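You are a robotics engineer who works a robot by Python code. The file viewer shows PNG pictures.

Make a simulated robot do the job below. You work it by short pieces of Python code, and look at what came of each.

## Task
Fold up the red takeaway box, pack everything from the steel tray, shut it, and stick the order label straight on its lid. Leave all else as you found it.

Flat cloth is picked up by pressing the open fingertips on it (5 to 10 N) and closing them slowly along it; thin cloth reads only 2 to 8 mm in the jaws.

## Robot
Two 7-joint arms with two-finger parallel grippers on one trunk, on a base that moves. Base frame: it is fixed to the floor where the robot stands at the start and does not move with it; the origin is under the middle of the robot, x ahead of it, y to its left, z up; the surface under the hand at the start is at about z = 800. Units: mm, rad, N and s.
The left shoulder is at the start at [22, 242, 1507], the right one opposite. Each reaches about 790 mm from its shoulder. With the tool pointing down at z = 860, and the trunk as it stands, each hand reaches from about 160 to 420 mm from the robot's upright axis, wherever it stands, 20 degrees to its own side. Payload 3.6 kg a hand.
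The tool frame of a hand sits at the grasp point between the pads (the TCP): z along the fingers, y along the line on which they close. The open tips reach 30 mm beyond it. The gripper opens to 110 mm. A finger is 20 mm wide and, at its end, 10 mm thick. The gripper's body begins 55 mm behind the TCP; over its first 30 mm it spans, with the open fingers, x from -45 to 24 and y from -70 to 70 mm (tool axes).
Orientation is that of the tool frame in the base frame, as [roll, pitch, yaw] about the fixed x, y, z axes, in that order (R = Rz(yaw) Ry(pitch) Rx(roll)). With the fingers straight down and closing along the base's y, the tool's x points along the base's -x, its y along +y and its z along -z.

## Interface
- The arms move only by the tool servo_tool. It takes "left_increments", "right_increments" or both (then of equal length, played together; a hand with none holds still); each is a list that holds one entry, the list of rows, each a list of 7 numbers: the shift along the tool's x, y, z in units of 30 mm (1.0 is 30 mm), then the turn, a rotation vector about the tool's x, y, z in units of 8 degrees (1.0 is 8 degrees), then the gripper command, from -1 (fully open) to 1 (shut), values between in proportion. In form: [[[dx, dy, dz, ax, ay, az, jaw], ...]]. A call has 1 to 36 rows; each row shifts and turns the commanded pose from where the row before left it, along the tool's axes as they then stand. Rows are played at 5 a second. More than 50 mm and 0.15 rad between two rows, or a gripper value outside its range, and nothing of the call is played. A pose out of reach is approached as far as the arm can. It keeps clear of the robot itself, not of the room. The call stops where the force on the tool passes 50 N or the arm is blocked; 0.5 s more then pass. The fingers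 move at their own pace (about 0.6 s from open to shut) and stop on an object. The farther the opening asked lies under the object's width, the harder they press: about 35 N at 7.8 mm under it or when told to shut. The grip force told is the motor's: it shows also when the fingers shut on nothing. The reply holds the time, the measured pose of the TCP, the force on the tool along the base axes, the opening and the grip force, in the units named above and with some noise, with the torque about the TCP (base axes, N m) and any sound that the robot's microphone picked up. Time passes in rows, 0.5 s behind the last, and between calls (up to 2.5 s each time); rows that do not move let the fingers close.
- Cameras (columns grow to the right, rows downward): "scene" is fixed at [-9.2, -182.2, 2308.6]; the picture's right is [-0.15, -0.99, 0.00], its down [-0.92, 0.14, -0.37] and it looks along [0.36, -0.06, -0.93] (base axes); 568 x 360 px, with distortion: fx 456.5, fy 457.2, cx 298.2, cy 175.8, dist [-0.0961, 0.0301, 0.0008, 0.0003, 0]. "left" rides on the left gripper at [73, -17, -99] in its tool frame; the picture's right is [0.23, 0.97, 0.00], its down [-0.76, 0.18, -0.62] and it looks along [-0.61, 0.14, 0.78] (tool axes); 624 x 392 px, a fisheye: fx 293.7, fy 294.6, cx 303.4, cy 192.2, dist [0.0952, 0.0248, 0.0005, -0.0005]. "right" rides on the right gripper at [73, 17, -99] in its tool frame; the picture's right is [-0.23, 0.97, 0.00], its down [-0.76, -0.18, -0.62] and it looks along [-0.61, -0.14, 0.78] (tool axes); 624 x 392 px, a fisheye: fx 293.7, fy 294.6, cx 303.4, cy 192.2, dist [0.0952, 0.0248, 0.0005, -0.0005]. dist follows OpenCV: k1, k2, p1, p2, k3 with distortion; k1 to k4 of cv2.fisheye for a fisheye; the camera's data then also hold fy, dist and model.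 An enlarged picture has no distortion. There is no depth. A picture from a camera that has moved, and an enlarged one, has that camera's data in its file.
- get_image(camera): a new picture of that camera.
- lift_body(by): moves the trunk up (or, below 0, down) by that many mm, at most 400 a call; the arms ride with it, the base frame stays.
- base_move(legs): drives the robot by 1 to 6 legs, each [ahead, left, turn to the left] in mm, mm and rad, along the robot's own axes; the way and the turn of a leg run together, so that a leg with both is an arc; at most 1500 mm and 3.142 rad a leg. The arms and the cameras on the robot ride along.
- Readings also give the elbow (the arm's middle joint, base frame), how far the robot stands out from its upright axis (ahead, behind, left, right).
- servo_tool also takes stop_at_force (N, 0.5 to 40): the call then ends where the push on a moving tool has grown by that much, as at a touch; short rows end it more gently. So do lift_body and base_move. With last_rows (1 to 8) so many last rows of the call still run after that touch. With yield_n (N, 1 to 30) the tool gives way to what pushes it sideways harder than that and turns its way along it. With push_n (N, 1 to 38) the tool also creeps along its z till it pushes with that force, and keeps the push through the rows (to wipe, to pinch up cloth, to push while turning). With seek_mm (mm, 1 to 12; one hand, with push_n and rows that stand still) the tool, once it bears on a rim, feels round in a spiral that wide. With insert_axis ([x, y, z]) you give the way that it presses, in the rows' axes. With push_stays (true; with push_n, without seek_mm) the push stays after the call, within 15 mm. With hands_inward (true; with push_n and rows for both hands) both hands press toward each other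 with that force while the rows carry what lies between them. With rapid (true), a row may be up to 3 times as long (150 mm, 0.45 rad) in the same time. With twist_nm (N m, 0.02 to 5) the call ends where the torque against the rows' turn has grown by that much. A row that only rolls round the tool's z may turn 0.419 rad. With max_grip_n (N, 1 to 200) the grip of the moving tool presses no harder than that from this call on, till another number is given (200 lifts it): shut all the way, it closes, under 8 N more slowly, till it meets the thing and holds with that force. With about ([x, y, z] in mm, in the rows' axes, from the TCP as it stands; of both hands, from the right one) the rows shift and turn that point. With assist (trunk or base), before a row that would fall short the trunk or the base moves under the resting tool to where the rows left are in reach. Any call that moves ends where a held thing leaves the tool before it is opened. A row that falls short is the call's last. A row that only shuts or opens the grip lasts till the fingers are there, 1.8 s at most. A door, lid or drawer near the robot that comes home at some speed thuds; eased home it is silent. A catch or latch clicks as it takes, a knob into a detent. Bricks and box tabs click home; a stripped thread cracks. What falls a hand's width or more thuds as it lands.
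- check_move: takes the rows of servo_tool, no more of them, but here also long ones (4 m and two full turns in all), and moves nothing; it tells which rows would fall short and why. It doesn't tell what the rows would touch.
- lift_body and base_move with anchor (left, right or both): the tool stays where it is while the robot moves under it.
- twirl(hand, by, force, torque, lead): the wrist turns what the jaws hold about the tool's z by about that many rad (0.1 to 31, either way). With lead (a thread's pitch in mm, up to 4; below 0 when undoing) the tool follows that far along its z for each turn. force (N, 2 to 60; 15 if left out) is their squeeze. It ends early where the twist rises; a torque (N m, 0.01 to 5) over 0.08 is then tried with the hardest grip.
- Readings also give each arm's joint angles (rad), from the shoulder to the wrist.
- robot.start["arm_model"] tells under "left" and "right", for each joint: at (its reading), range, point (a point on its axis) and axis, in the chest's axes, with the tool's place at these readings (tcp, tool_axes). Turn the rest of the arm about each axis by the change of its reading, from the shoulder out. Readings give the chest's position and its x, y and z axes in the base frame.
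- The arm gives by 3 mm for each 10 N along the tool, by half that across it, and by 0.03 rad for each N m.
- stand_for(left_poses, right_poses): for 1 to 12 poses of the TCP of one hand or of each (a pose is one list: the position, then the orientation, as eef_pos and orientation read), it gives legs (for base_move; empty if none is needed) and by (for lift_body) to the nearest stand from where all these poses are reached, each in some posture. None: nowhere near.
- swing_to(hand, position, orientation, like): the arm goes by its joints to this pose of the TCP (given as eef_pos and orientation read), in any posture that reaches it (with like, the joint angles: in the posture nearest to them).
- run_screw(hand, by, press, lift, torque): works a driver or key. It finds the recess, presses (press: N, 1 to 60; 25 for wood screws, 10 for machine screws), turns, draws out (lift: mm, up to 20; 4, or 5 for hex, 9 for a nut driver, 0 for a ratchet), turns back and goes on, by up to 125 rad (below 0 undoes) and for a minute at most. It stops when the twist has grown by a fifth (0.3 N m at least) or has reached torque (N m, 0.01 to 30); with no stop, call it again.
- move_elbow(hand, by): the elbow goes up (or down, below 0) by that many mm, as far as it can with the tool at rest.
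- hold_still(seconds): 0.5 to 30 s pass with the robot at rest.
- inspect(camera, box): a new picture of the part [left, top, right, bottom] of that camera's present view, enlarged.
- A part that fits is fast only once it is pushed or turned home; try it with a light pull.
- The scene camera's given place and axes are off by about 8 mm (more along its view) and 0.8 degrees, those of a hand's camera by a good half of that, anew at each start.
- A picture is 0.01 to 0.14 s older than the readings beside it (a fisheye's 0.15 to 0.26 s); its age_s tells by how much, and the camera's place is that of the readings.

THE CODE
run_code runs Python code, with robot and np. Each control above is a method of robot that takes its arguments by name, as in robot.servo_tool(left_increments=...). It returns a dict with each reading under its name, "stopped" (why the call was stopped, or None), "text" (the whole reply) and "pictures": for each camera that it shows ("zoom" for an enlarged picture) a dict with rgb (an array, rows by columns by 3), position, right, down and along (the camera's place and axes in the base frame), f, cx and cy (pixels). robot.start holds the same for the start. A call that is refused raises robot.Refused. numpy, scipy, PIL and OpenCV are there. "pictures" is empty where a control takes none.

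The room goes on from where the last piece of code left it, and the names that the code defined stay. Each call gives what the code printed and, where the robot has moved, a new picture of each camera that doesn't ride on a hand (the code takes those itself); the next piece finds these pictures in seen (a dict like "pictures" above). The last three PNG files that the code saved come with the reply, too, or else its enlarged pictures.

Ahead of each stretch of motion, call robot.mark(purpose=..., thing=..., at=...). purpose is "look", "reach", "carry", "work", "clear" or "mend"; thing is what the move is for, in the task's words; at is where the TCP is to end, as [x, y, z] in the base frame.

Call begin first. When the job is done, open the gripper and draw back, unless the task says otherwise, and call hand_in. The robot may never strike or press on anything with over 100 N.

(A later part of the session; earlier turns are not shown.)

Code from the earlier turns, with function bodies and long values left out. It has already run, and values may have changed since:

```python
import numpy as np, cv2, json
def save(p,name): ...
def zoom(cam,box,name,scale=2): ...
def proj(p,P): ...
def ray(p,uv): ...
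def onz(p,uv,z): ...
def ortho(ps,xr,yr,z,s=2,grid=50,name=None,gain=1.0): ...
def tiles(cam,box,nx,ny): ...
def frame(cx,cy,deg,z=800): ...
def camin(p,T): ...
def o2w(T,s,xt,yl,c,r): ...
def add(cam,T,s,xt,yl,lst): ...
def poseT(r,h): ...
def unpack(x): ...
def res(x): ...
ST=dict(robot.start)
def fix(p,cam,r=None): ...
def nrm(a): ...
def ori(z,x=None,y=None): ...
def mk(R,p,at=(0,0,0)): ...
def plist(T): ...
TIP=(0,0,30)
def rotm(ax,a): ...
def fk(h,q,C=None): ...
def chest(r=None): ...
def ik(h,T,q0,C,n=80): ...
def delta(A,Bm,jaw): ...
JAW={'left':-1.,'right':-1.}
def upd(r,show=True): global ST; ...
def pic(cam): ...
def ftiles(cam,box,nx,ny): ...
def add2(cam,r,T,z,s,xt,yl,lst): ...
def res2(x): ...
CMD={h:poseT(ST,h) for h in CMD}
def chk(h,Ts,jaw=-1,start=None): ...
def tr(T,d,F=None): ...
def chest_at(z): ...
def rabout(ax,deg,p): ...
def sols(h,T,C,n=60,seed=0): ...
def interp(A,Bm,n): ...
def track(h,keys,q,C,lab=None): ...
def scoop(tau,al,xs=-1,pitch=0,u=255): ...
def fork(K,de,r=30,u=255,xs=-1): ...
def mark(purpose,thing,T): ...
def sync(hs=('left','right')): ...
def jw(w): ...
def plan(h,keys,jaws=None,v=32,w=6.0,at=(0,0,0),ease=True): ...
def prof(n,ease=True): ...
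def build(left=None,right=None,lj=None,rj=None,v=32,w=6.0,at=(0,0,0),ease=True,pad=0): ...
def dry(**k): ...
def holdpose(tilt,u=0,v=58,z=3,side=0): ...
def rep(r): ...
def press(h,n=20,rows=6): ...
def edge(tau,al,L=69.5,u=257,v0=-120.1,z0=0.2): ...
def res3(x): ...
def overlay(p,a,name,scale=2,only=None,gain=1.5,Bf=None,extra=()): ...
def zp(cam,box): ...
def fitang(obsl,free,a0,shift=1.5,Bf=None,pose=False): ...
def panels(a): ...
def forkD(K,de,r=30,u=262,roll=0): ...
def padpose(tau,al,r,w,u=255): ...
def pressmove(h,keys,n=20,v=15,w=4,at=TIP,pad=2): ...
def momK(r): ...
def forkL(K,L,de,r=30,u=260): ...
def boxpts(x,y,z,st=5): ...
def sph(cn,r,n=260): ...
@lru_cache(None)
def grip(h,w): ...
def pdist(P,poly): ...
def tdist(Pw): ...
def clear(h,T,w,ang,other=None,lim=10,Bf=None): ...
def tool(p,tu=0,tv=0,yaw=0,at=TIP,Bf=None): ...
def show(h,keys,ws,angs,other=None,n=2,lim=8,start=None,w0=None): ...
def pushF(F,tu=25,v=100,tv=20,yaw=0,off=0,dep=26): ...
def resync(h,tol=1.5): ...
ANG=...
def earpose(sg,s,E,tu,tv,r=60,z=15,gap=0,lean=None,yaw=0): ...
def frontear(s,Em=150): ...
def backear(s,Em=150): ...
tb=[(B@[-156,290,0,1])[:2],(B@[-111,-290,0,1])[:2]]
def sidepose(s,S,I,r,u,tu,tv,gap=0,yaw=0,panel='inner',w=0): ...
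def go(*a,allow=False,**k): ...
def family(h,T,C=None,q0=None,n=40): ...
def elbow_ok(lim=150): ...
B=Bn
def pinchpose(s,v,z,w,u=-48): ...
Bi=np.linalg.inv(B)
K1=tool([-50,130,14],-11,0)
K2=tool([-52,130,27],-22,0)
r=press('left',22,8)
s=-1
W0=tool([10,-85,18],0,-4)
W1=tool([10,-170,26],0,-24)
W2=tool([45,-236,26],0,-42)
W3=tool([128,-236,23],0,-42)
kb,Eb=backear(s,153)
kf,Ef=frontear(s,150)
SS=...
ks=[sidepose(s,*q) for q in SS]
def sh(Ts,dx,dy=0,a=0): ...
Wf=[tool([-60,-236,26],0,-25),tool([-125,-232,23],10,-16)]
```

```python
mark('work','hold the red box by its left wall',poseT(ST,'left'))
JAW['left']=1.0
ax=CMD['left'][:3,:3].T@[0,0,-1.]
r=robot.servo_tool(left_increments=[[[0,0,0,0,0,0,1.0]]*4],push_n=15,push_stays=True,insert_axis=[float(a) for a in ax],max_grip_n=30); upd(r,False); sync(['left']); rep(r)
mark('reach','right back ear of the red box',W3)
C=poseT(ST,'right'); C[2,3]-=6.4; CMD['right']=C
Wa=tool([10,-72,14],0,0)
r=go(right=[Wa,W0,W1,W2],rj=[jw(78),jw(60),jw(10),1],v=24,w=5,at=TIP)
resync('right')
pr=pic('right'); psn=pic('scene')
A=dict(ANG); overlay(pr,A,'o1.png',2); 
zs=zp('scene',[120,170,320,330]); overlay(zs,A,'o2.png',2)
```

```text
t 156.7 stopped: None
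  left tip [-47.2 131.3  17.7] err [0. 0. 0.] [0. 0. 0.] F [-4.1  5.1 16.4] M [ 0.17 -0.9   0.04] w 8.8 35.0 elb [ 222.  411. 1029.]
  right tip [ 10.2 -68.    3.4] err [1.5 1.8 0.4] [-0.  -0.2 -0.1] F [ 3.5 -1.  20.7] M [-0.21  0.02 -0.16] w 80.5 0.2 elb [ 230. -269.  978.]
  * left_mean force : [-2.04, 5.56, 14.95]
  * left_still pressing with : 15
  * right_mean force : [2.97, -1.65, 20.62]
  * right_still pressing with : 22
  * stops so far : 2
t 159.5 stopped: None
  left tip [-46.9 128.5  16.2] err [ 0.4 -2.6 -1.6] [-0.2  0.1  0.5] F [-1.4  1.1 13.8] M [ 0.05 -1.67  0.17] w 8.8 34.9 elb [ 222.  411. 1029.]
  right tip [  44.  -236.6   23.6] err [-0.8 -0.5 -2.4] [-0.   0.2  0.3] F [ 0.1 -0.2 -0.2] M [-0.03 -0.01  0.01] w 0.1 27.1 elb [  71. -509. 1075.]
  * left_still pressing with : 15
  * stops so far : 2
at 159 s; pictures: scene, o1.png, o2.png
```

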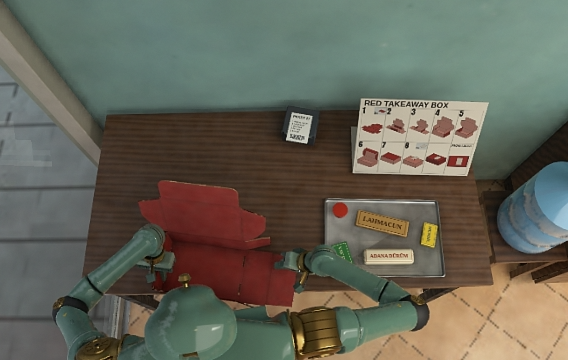

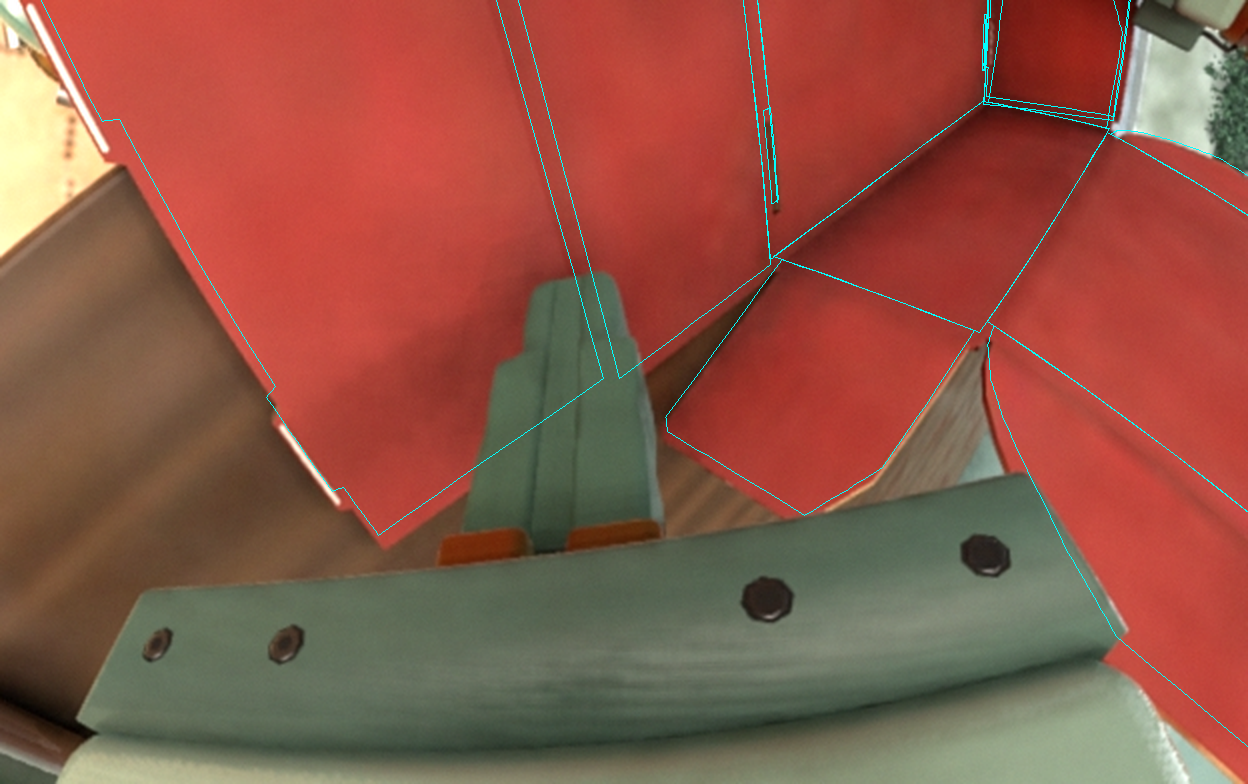

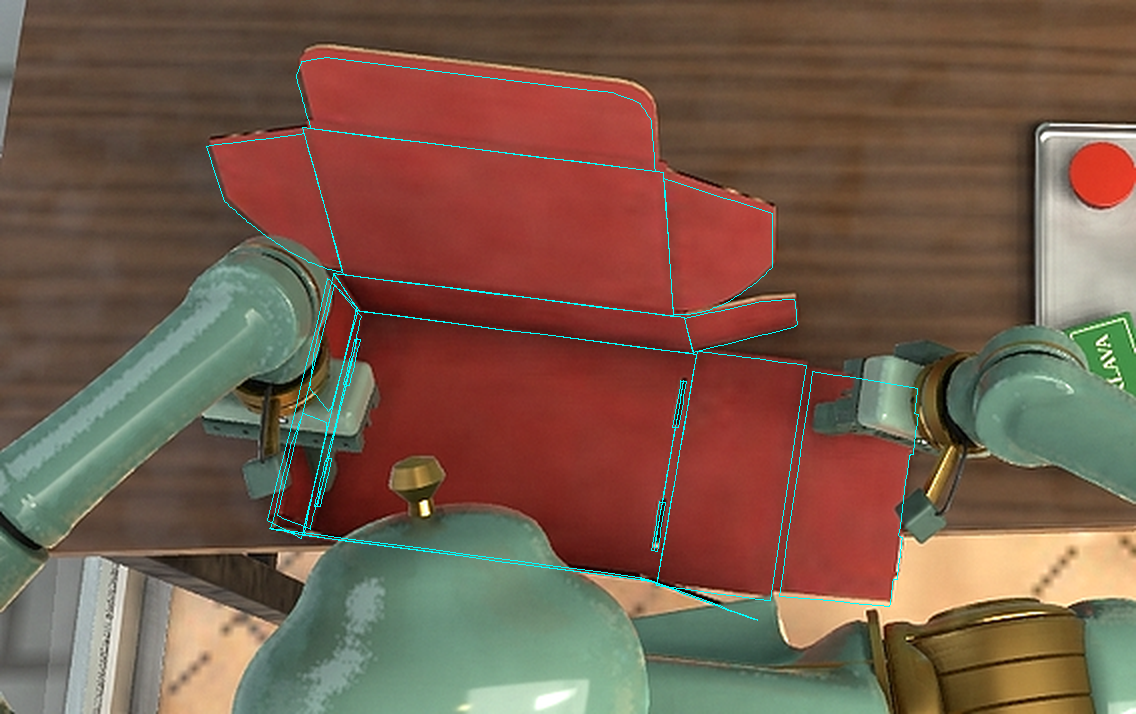

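```python
obs=[(pr,2,[('innerr',2,386,549),('innerr',4,341,510),('innerr',8,108,161),('innerr',7,126,165),('innerr',5,272,422),('earbr',5,972,340),('dustr',0,990,335),('earbr',2,660,437),('earbr',4,873,484),('back',2,1113,135)]),
     (zs,2,[('lid',1,665,168),('lid',2,305,125),('dustl',7,209,140),('dustr',7,776,207),('innerr',11,890,602),('earbr',3,795,295),('lid',3,342,271),('tuck',3,625,80),('tuck',4,320,45)])]
A2,B2=fitang(obs,['K','L','Ebr','Dr','Dl','T'],ANG,shift=.6,pose=True)
print(np.linalg.inv(B)@B2)
overlay(pr,A2,'o1.png',2,Bf=B2)
```

```text
{'K': (np.float64(85.2), np.float64(0.3)), 'L': (np.float64(-15.3), np.float64(0.4)), 'Ebr': (np.float64(-20.8), np.float64(0.3)), 'Dr': (np.float64(-2.0), np.float64(0.6)), 'Dl': (np.float64(-1.9), np.float64(0.5)), 'T': (np.float64(-5.0), np.float64(0.6))} rest [-0.7  0.5 -0.1  0.7 -0.5 -1.2  3.3 -1.4  0.3] rms 3.3
[[ 1.   -0.01  0.    3.34]
 [ 0.01  1.    0.   -1.43]
 [ 0.    0.    1.    0.  ]
 [ 0.    0.    0.    1.  ]]
at 159 s; pictures: o1.png
```

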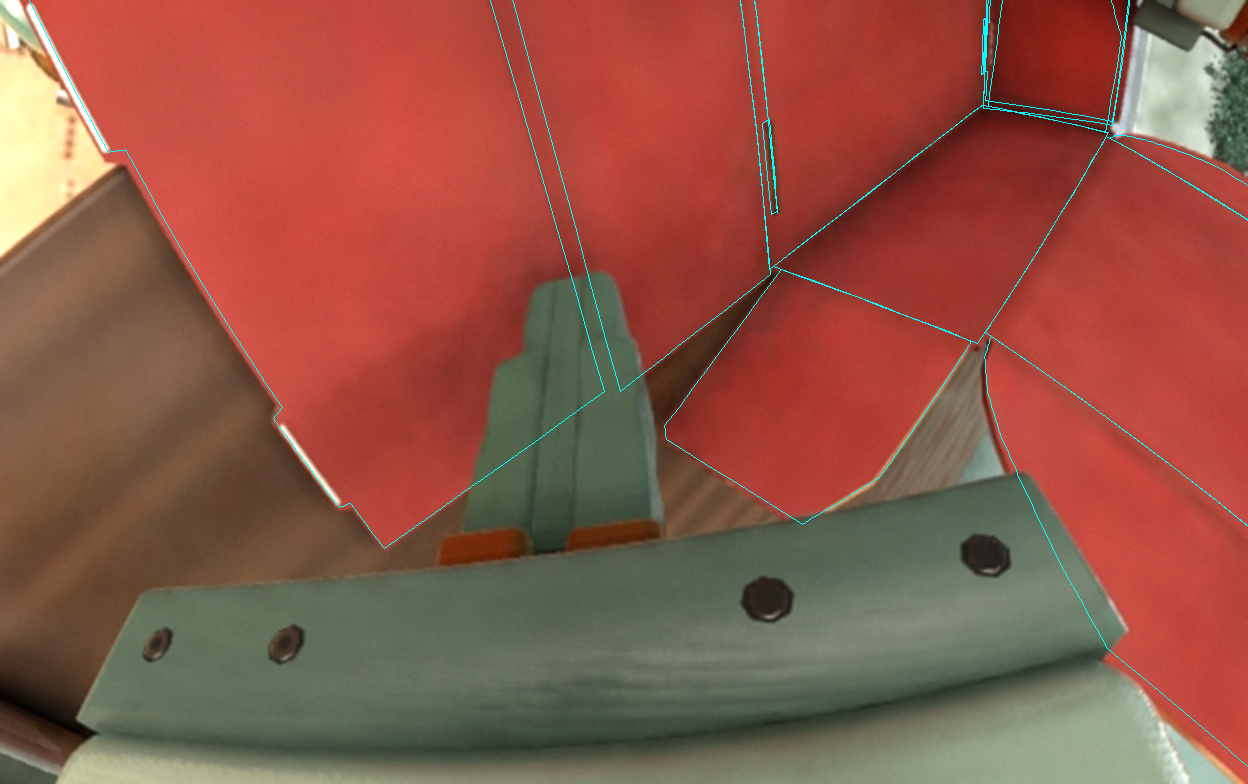

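```python
B=B2; ANG=A2; Bi=np.linalg.inv(B)
kb,Eb=backear(-1,153)
W3=tool([100,-238,23],0,-42); W4=tool([140,-226,21],0,-42)
keys=[W3,W4]+kb
show('right',keys,[0]*len(keys),[ANG,ANG]+[{**ANG,'Ebr':e} for e in Eb],n=3,lim=8)
```

```text
[  60. -236.   23.] 
[  80. -237.   23.] 
[ 100. -238.   23.] 
[ 113. -234.   22.] 
[ 127. -230.   22.] 
[ 140. -226.   21.] 
[ 139. -209.   19.] 
[ 137. -191.   18.] tip-earbr:7 shank-earbr:6
[ 136. -174.   16.] shank-earbr:4
[ 122. -179.   16.] tip-earbr:6 shank-earbr:2
[ 108. -184.   16.] tip-earbr:3 shank-earbr:0
[  94. -190.   16.] tip-earbr:-1 tip-sider:7 shank-earbr:-1
[  86. -189.   16.] tip-earbr:-1 tip-sider:7 shank-earbr:-0
[  78. -189.   16.] tip-earbr:-1 tip-sider:7 shank-earbr:1
[  70. -188.   16.] tip-earbr:-1 tip-sider:8 shank-earbr:2
[  62. -183.   16.] tip-earbr:-1 shank-earbr:2
[  53. -179.   16.] tip-earbr:-1 shank-earbr:2
[  45. -174.   16.] tip-earbr:-0 shank-earbr:3
[  40. -165.   16.] tip-earbr:-1 shank-earbr:1
[  35. -156.   16.] tip-earbr:-1 shank-earbr:1
[  30. -148.   16.] tip-earbr:-0 shank-earbr:0
[  29. -140.   16.] tip-earbr:1 shank-earbr:1
[  28. -132.   16.] tip-earbr:0 shank-earbr:-0
[  27. -125.   16.] tip-earbr:1 shank-earbr:-0
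[  29. -118.   16.] tip-earbr:-0 shank-earbr:-0
[  31. -111.   16.] tip-earbr:-0 shank-earbr:-0
[  33. -104.   16.] tip-earbr:-0 shank-earbr:1
[ 38. -98.  16.] tip-earbr:-0 shank-earbr:1
[ 43. -92.  16.] tip-earbr:-0 shank-earbr:2
[ 47. -86.  16.] tip-earbr:0 shank-earbr:4
at 159 s; pictures: none, as the robot has not moved
```

```python
mark('work','right back ear of the red box',kb[-1])
r=go(right=keys,v=17,w=5,at=TIP,pad=12)
pr=pic('right'); overlay(pr,{**ANG,'Ebr':153},'o1.png',2)
```

```text
t 166.7 stopped: None
  left tip [-49.1 129.9  16.1] err [ 0.8 -2.9 -1.7] [-0.2  0.1  0.5] F [-2.9  0.8 15.4] M [-0.08 -1.58  0.21] w 8.8 34.5 elb [ 226.  410. 1032.]
  right tip [ 48.1 -87.   14.7] err [ 1.  -1.2 -1.3] [0.  0.4 0.2] F [-0.6  0.3 -0.5] M [0.03 0.02 0.01] w 0.1 26.8 elb [ 236. -314.  988.]
  * left_mean force : [0.19, 0.77, 14.24]
  * left_still pressing with : 15
  * right_mean force : [-0.57, -0.07, -0.04]
  * stops so far : 2
at 167 s; pictures: scene, o1.png
```

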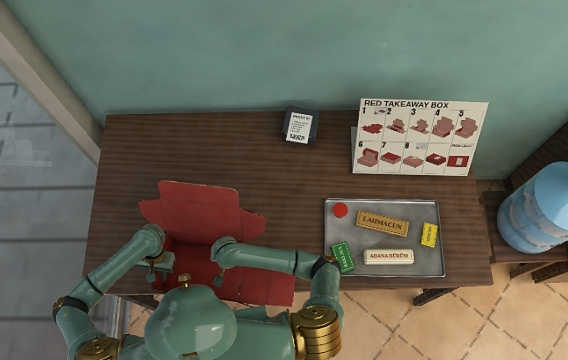

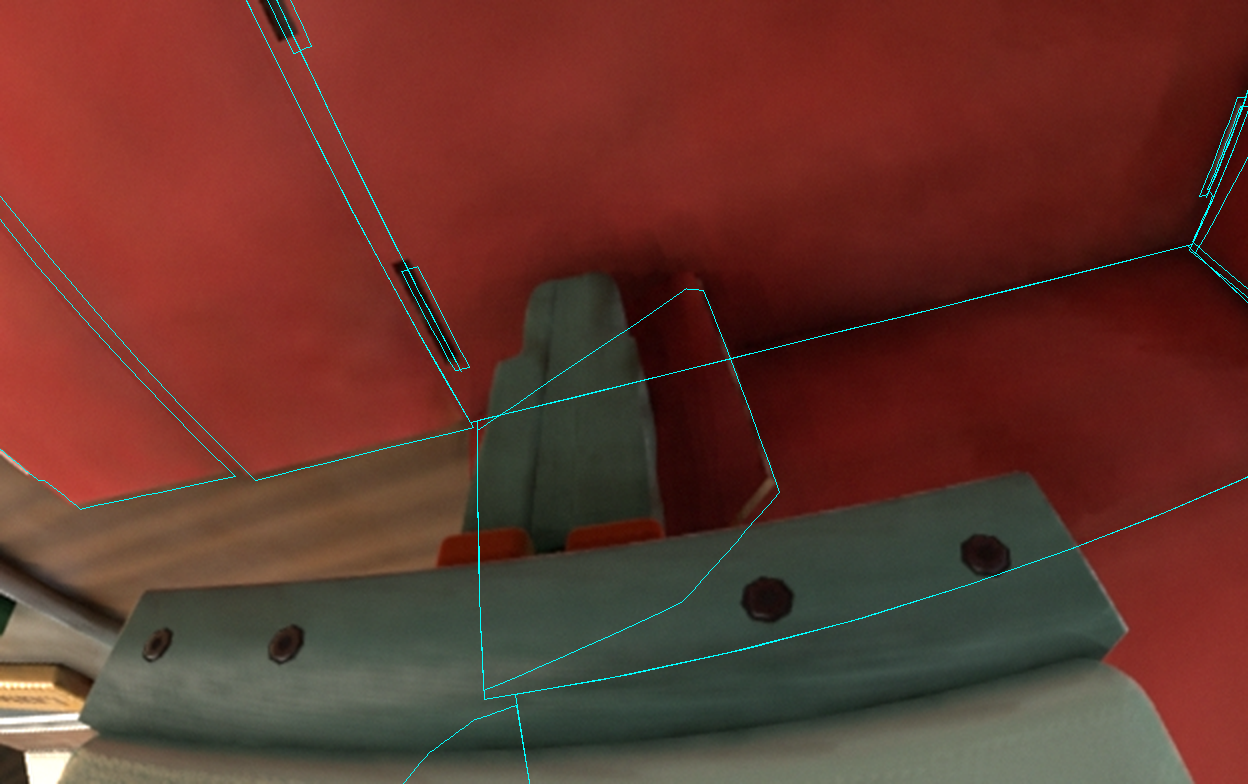

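```python
kf,Ef=frontear(-1,152)
mark('reach','right front ear of the red box',kf[0])
r=robot.base_move(legs=[[-130,0,0]],anchor='both'); upd(r); elbow_ok()
print(r['text'][-500:])
pr=pic('right'); overlay(pr,{**ANG,'Ebr':153},'o1.png',2)
zs=zp('scene',[120,170,320,330]); overlay(zs,{**ANG,'Ebr':153},'o2.png',2)
```

```text
t 169.9 stopped: None
  left tip [-48.7 130.7  17.5] err [ 1.2 -2.2 -0.3] [-0.2  0.2  0.5] F [ 2.4  1.2 15.1] M [-0.06 -1.31  0.05] w 8.8 34.6 elb [ 160.  335. 1040.]
  right tip [ 48.7 -85.5  14. ] err [ 1.6  0.3 -2. ] [0.  0.4 0.2] F [-0.5 -0.5 -0.1] M [ 0.01  0.02 -0.04] w 0.1 27.6 elb [ 151. -274. 1021.]
  * left_still pressing with : 15
  * stops so far : 2
   elbow [ 160.  335. 1040.] dist 326 [ 0.91  0.38 -0.93  1.24  1.91 -2.47  1.33]
ht_ft_force: [-0.6, -0.3, -0.1]
right_wrist_torque: [0.02, 0.02, -0.04]
right_grip_width: 0.1
right_finger_force: 27.6
right_joint angles: [0.873, 0.183, -1.089, 1.44, 1.257, -1.899, 1.895]
right_elbow: [151.4, -274.4, 1021.3]
trunk travel left (down, up): [-352.0, 412.0]
robot x, y, heading: [-128.8, 3.3, -0.003]
stands out: [582.0, 276.0, 413.0, 346.0]
chest position: [-90.2, 0.5, 1239.3]
chest axes: [[0.9945, -0.0057, -0.1049], [0.0058, 1.0, 0.0003], [0.1048, -0.0009, 0.9945]]
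stops so far: 2
at 170 s; pictures: scene, o1.png, o2.png
```

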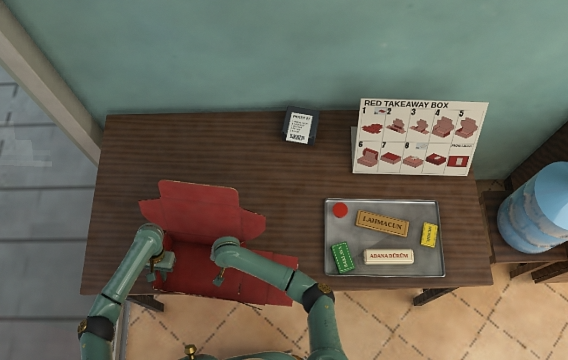

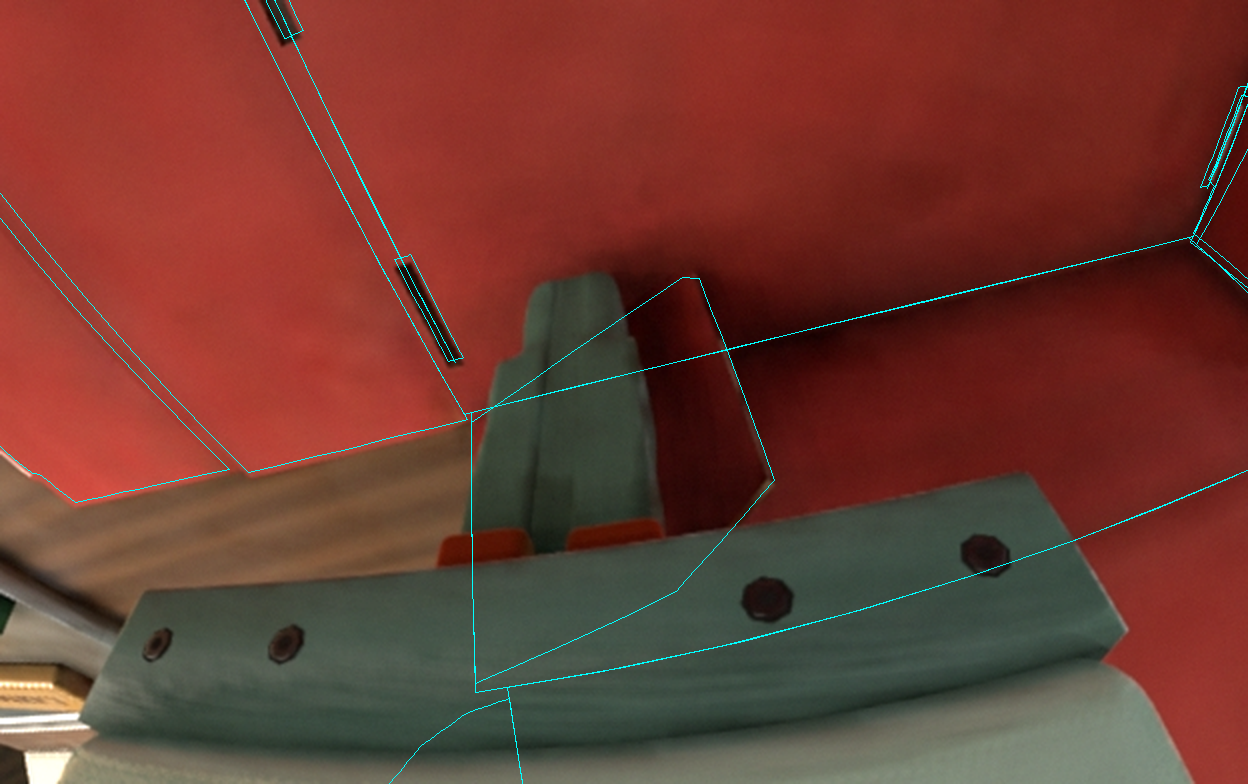

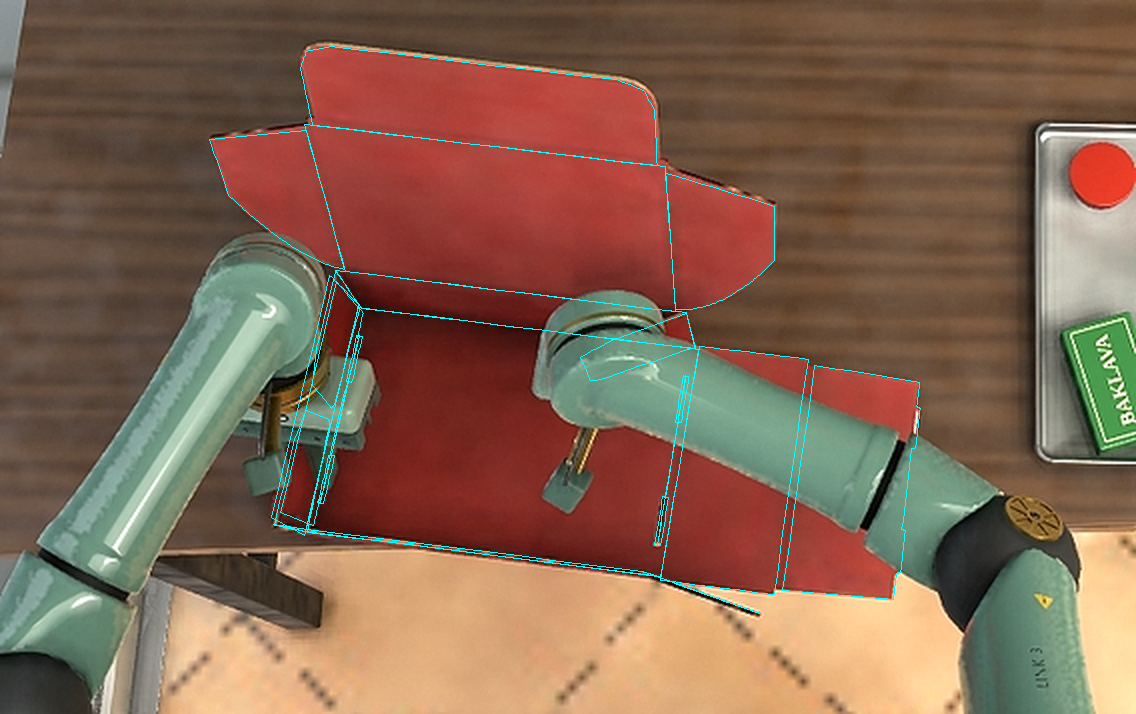

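```python
back=[kb[6],kb[5],kb[4],tool([22,-180,19],0,-18),tool([-40,-222,22],4,-17),tool([-95,-238,22],10,-16),tool([-126,-220,20],14,-15)]
keys=back+kf
angs=[{**ANG,'Ebr':e} for e in(132,110,88,86,86,86,86)]+[{**ANG,'Ebr':88,'Efr':e} for e in Ef]
show('right',keys,[0]*len(keys),angs,n=2,lim=8)
dry(right=keys,v=19,w=5,at=TIP,pad=16)
```

```text
[ 40. -95.  16.] tip-earbr:-1 shank-earbr:-1
[  33. -104.   16.] tip-earbr:-0 shank-earbr:1
[  30. -114.   16.] tip-earbr:-0 shank-earbr:-0
[  27. -125.   16.] tip-earbr:1 shank-earbr:-0
[  29. -136.   16.] tip-earbr:2 shank-earbr:2
[  30. -148.   16.] tip-earbr:3 shank-earbr:4
[  26. -164.   17.] 
[  22. -180.   19.] 
[  -9. -201.   20.] 
[ -40. -222.   22.] 
[ -67. -230.   22.] 
[ -95. -238.   22.] 
[-110. -229.   21.] tip-earfr:7 shank-earfr:7
[-126. -220.   20.] 
[-120. -203.   18.] tip-earfr:5
[-115. -186.   16.] tip-earfr:3 shank-earfr:4
[-101. -189.   16.] tip-earfr:2 shank-earfr:6
[ -88. -192.   16.] tip-earfr:-1 shank-earfr:2
[ -75. -190.   16.] tip-earfr:-1 shank-earfr:0
[ -63. -188.   16.] tip-earfr:-1 shank-earfr:0
[ -52. -181.   16.] tip-earfr:-1 shank-earfr:-1
[ -41. -173.   16.] tip-earfr:-1 shank-earfr:-1
[ -34. -161.   16.] tip-earfr:-1 shank-earfr:-1
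[ -27. -148.   16.] tip-earfr:0 shank-earfr:-0
[ -26. -136.   16.] tip-earfr:1 shank-earfr:-0
[ -26. -124.   16.] tip-earfr:1 shank-earfr:-0
[ -29. -113.   16.] tip-earfr:-0 shank-earfr:-0
[ -32. -102.   16.] tip-earfr:-0 shank-earfr:1
[-39. -94.  16.] tip-earfr:-0 shank-earfr:1
[-46. -85.  16.] tip-earfr:-0 shank-earfr:3
rows 45 every row is in reach
at 170 s; pictures: scene
```

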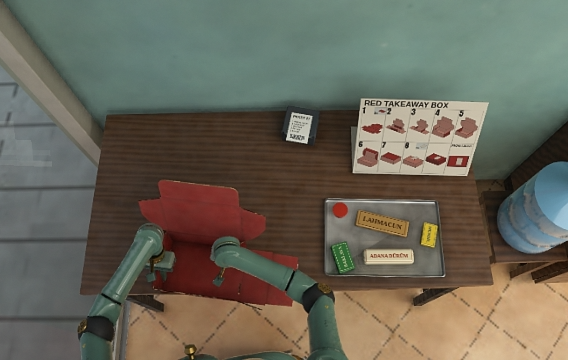

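```python
back[5]=tool([-98,-243,22],10,-16); back[6]=tool([-130,-224,20],14,-15)
keys=back+kf
mark('work','right front ear of the red box',kf[-1])
r=go(right=keys,v=20,w=5,at=TIP,pad=7)
pr=pic('right'); overlay(pr,{**ANG,'Ebr':88,'Efr':152},'o1.png',2)
zs=zp('scene',[120,170,320,330]); overlay(zs,{**ANG,'Ebr':88,'Efr':152},'o2.png',2)
```

```text
t 177.0 stopped: None
  left tip [-49.  130.9  17.3] err [ 0.8 -2.  -0.4] [-0.2  0.   0.2] F [-0.9  0.5 16.2] M [ 0.06 -1.94 -0.04] w 8.8 35.1 elb [ 159.  335. 1044.]
  right tip [-45.8 -86.3  16. ] err [-0.1 -1.5 -0.1] [0.2 0.2 0.2] F [1.3 0.4 0.3] M [ 0.04 -0.05 -0.01] w 0.1 27.6 elb [ 133. -273. 1003.]
  * left_mean force : [-0.25, 1.44, 15.09]
  * left_still pressing with : 15
  * right_mean force : [0.52, -0.41, 0.09]
  * stops so far : 2
at 178 s; pictures: scene, o1.png, o2.png
```

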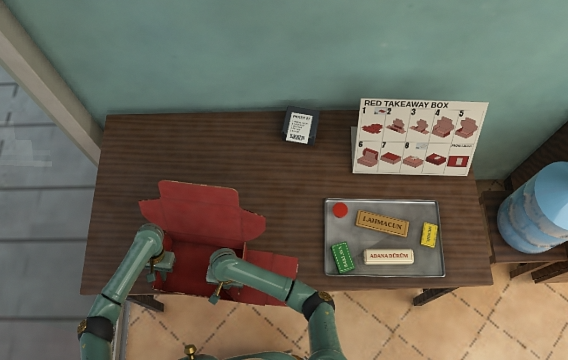

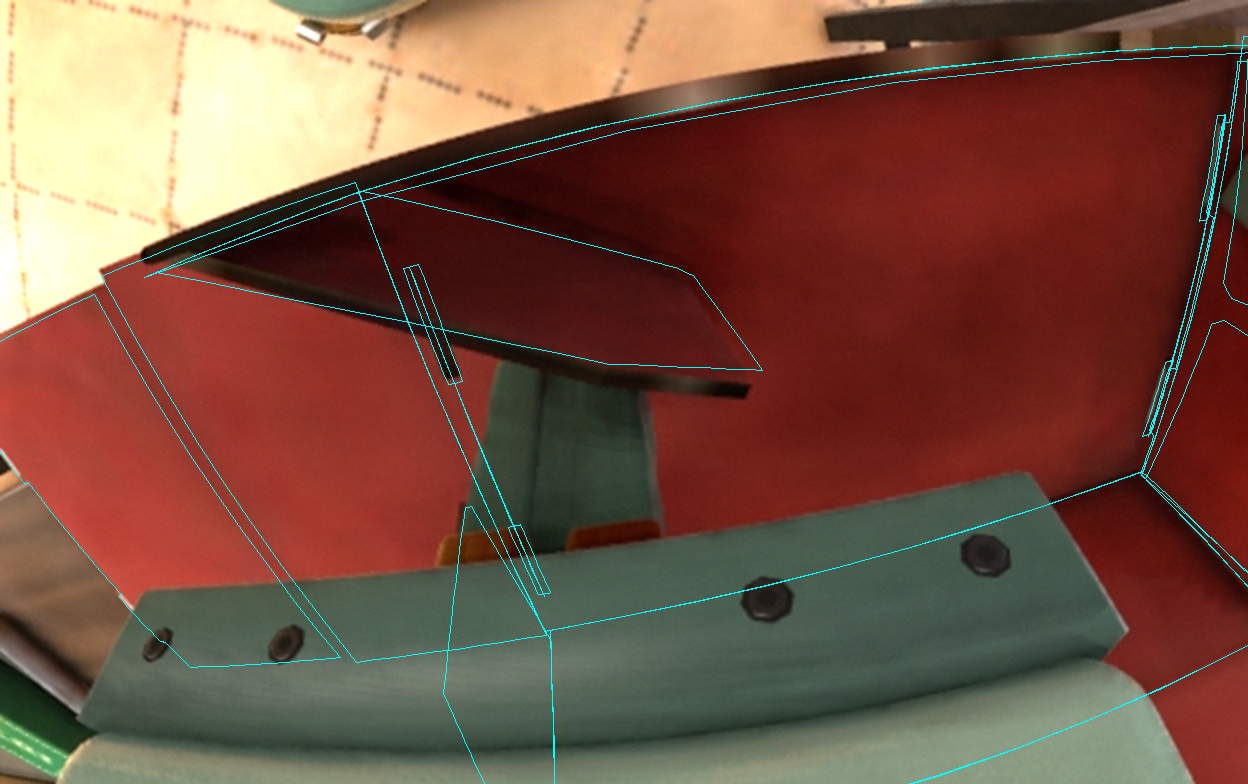

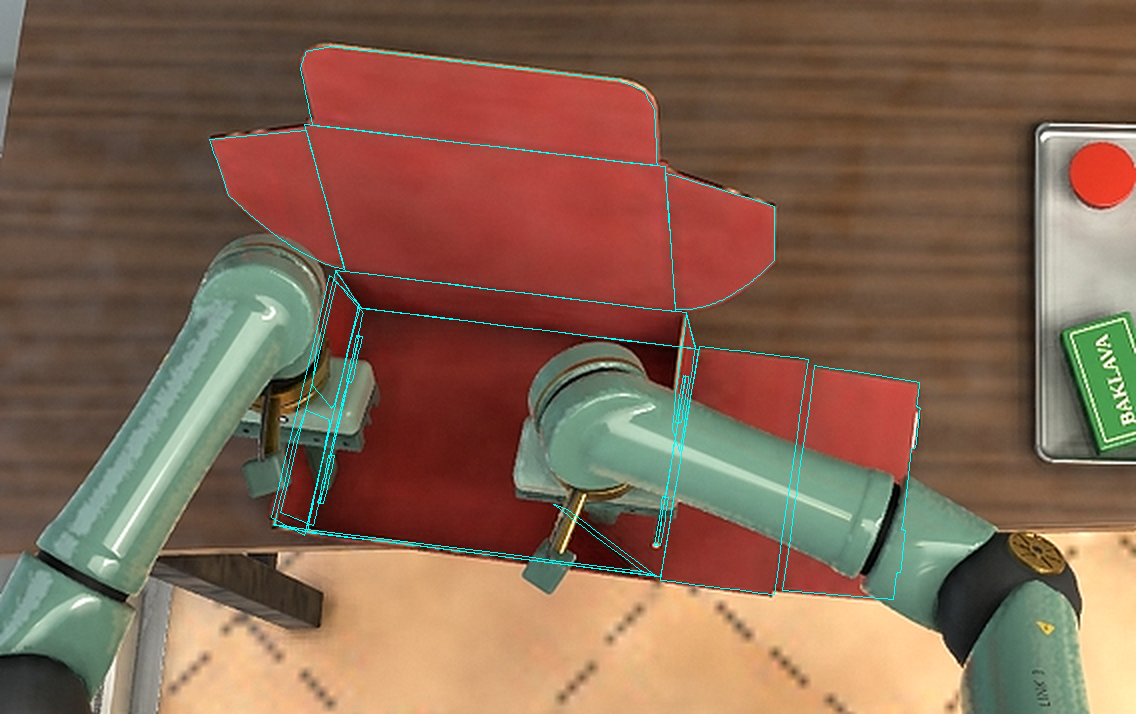

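```python
ANG.update({'Ebr':88,'Efr':86,'F':84})
ks=[sidepose(-1,*q) for q in SS]
out=[kf[6],kf[5],kf[4],tool([-28,-182,21],8,-20),tool([-70,-235,27],24,-34),tool([-112,-272,10],44,-47),tool([-108,-274,-22],51,-51)]
keys=out+ks
angs=[{**ANG,'Efr':e} for e in(132,110,86,86,86,86,86)]+[{**ANG,'Sr':q[0],'Ir':q[1]} for q in SS]
show('right',keys,[0]*len(keys),angs,n=2,lim=12,other=(poseT(ST,'left'),9))
dry(right=keys,v=19,w=5,at=TIP)
print([(Bi@np.r_[p,800,1])[:2].round(1) for p in tb])
```

```text
[-39. -94.  16.] tip-base:11 tip-earfr:-1 shank-earfr:-1
[ -32. -102.   16.] tip-base:11 tip-earfr:0 shank-earfr:1
[ -29. -113.   16.] tip-base:11 tip-earfr:-0 shank-earfr:-0
[ -26. -124.   16.] tip-base:11 tip-earfr:1 tip-sider:11 shank-earfr:0
[ -26. -136.   16.] tip-earfr:1 tip-sider:11 shank-earfr:0
[ -27. -148.   16.] tip-earfr:1 tip-sider:10 shank-earfr:1
[ -27. -165.   18.] tip-sider:12
[ -28. -182.   21.] 
[ -49. -208.   24.] 
[ -70. -235.   27.] 
[ -91. -253.   18.] tip-innerr:11
[-112. -272.   10.] 
[-110. -273.   -6.] 
[-108. -274.  -22.] 
[ -92. -269.  -26.] tip-innerr:11
[ -75. -263.  -29.] tip-innerr:4 shank-innerr:2
[ -74. -265.  -16.] tip-innerr:2 shank-innerr:2
[ -74. -267.   -4.] tip-innerr:-0 shank-innerr:1
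[ -74. -267.   10.] tip-innerr:3 shank-innerr:-0
[ -74. -268.   24.] tip-innerr:9 shank-innerr:1
[ -74. -260.   44.] tip-innerr:8 shank-innerr:-0
[ -74. -253.   65.] tip-innerr:5 shank-innerr:-0
[ -72. -231.   89.] tip-innerr:1 shank-innerr:0
[ -70. -210.  113.] tip-innerr:-0 shank-innerr:3
[ -66. -190.  123.] tip-innerr:-1 shank-innerr:5
[ -62. -170.  133.] tip-innerr:0 shank-innerr:9
[ -58. -145.  137.] tip-innerr:-1 shank-innerr:11
[ -54. -121.  140.] tip-innerr:-0
[ -52. -109.  137.] tip-innerr:-1
[-50. -97. 134.] tip-innerr:-0
[-49. -88. 127.] tip-innerr:-0
[-48. -80. 120.] tip-innerr:-0
[-48. -73. 110.] tip-innerr:-0
[-48. -67. 101.] tip-innerr:-0
rows 39 every row is in reach
[array([-120.7,  283.2]), array([ -36.4, -292.4])]
at 178 s; pictures: scene
```

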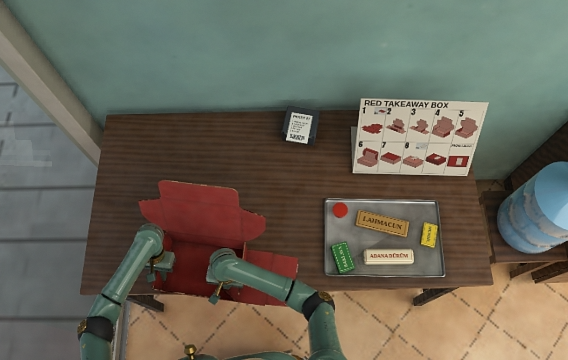

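```python
r=robot.hold_still(seconds=1.2); upd(r,False)
SS=[(0,0,40,-72,51,51,6),(6,5,40,-72,50,51,0),(16,12,41,-72,44,53,0),(30,14,42,-72,32,52,0),(57,10,44,-68,10,44,0),(72,18,46,-62,0,32,0),(88,28,50,-54,-2,20,0),(90,46,54,-50,0,11,0),(90,65,58,-48,0,4,0),(90,83,63,-48,0,0,0)]
ks=[sidepose(-1,*q) for q in SS]
out[4]=tool([-70,-235,31],24,-34); out[5]=tool([-114,-272,14],44,-47); out[6]=tool([-110,-274,-24],51,-51)
mark('reach','right side wall of the red box',ks[0])
r=go(right=out+ks[:1],v=20,w=5,at=TIP)
pr=pic('right'); overlay(pr,ANG,'o1.png',2)
zs=zp('scene',[120,170,320,330]); overlay(zs,ANG,'o2.png',2)
```

```text
t 184.1 stopped: None
  left tip [-48.7 130.6  17.1] err [ 0.9 -2.2 -0.6] [-0.2 -0.4  0.4] F [-0.2  1.1 16.4] M [ 0.02 -1.41  0.06] w 8.9 35.1 elb [ 158.  332. 1039.]
  right tip [ -70.3 -264.5  -38. ] err [ 1.9 -1.1  1.1] [-0.   0.4  0.5] F [ 0.5  0.2 -0.7] M [-0.01 -0.01 -0.04] w 0.1 27.0 elb [-184. -410.  998.]
  * left_still pressing with : 15
  * stops so far : 2
at 184 s; pictures: scene, o1.png, o2.png
```

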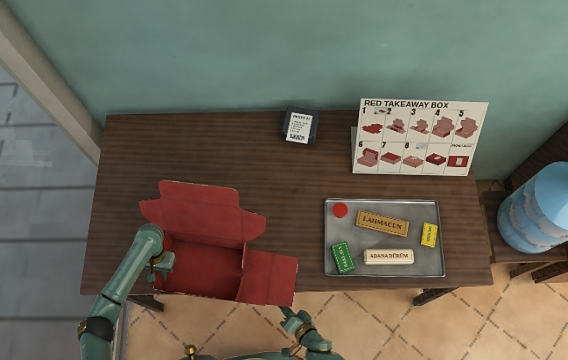

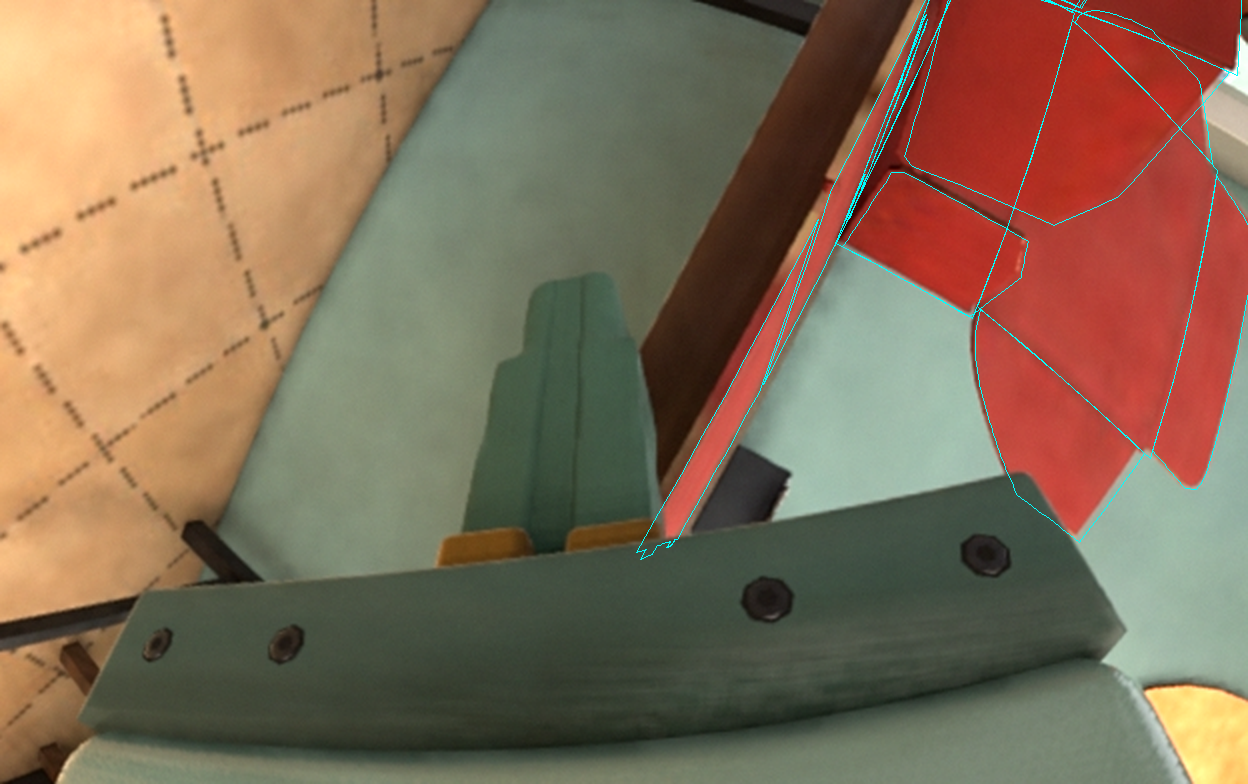

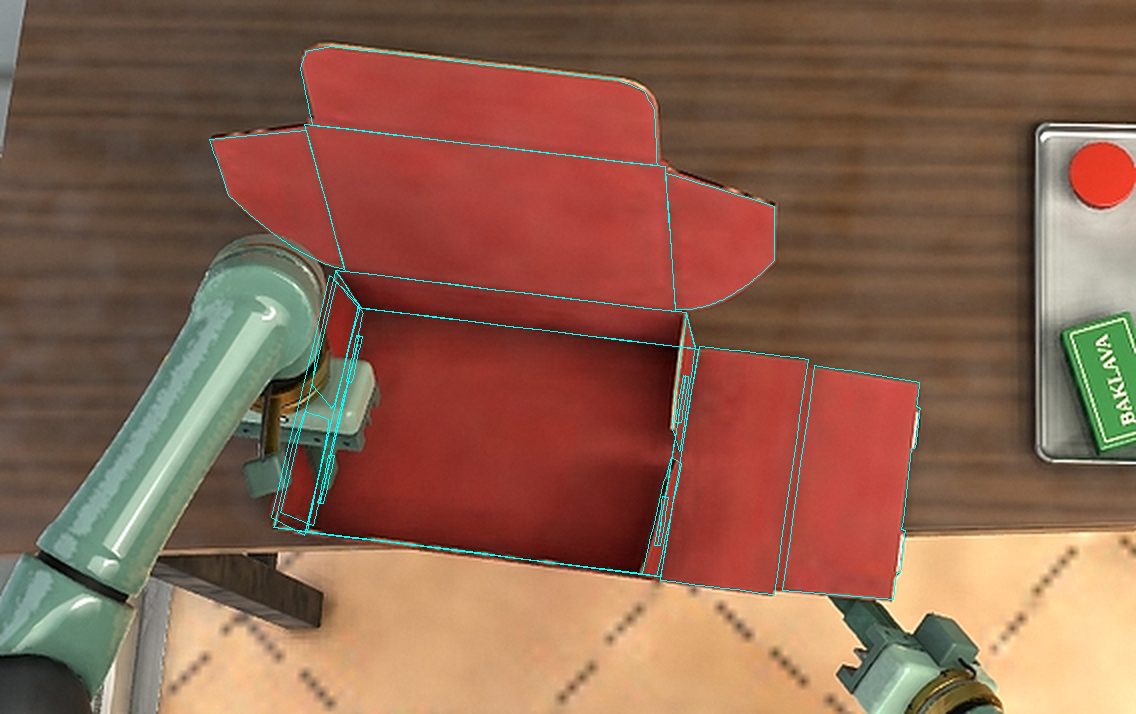

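```python
mark('work','right side wall of the red box',ks[6])
r=go(right=ks[1:7],v=14,w=4.5,at=TIP)
A={**ANG,'Sr':88,'Ir':28}
pr=pic('right'); overlay(pr,A,'o1.png',2)
zs=zp('scene',[120,170,320,330]); overlay(zs,A,'o2.png',2)
pl=pic('left'); overlay(pl,A,'o3.png',2)
```

```text
t 189.0 stopped: None
  left tip [-48.4 130.2  17.1] err [ 1.4 -2.5 -0.6] [-0.4  0.   0.5] F [ 1.   0.7 15.4] M [-0.   -1.36  0.09] w 8.8 34.9 elb [ 159.  334. 1042.]
  right tip [ -53.  -123.2  139.9] err [ 1.3 -2.2 -0.2] [-0.4  0.6  0.1] F [-1.  -2.7  0.6] M [-0.02  0.02  0.  ] w 0.1 27.1 elb [ 166. -386. 1097.]
  * left_still pressing with : 15
  * stops so far : 2
at 189 s; pictures: scene, o1.png, o2.png, o3.png
```

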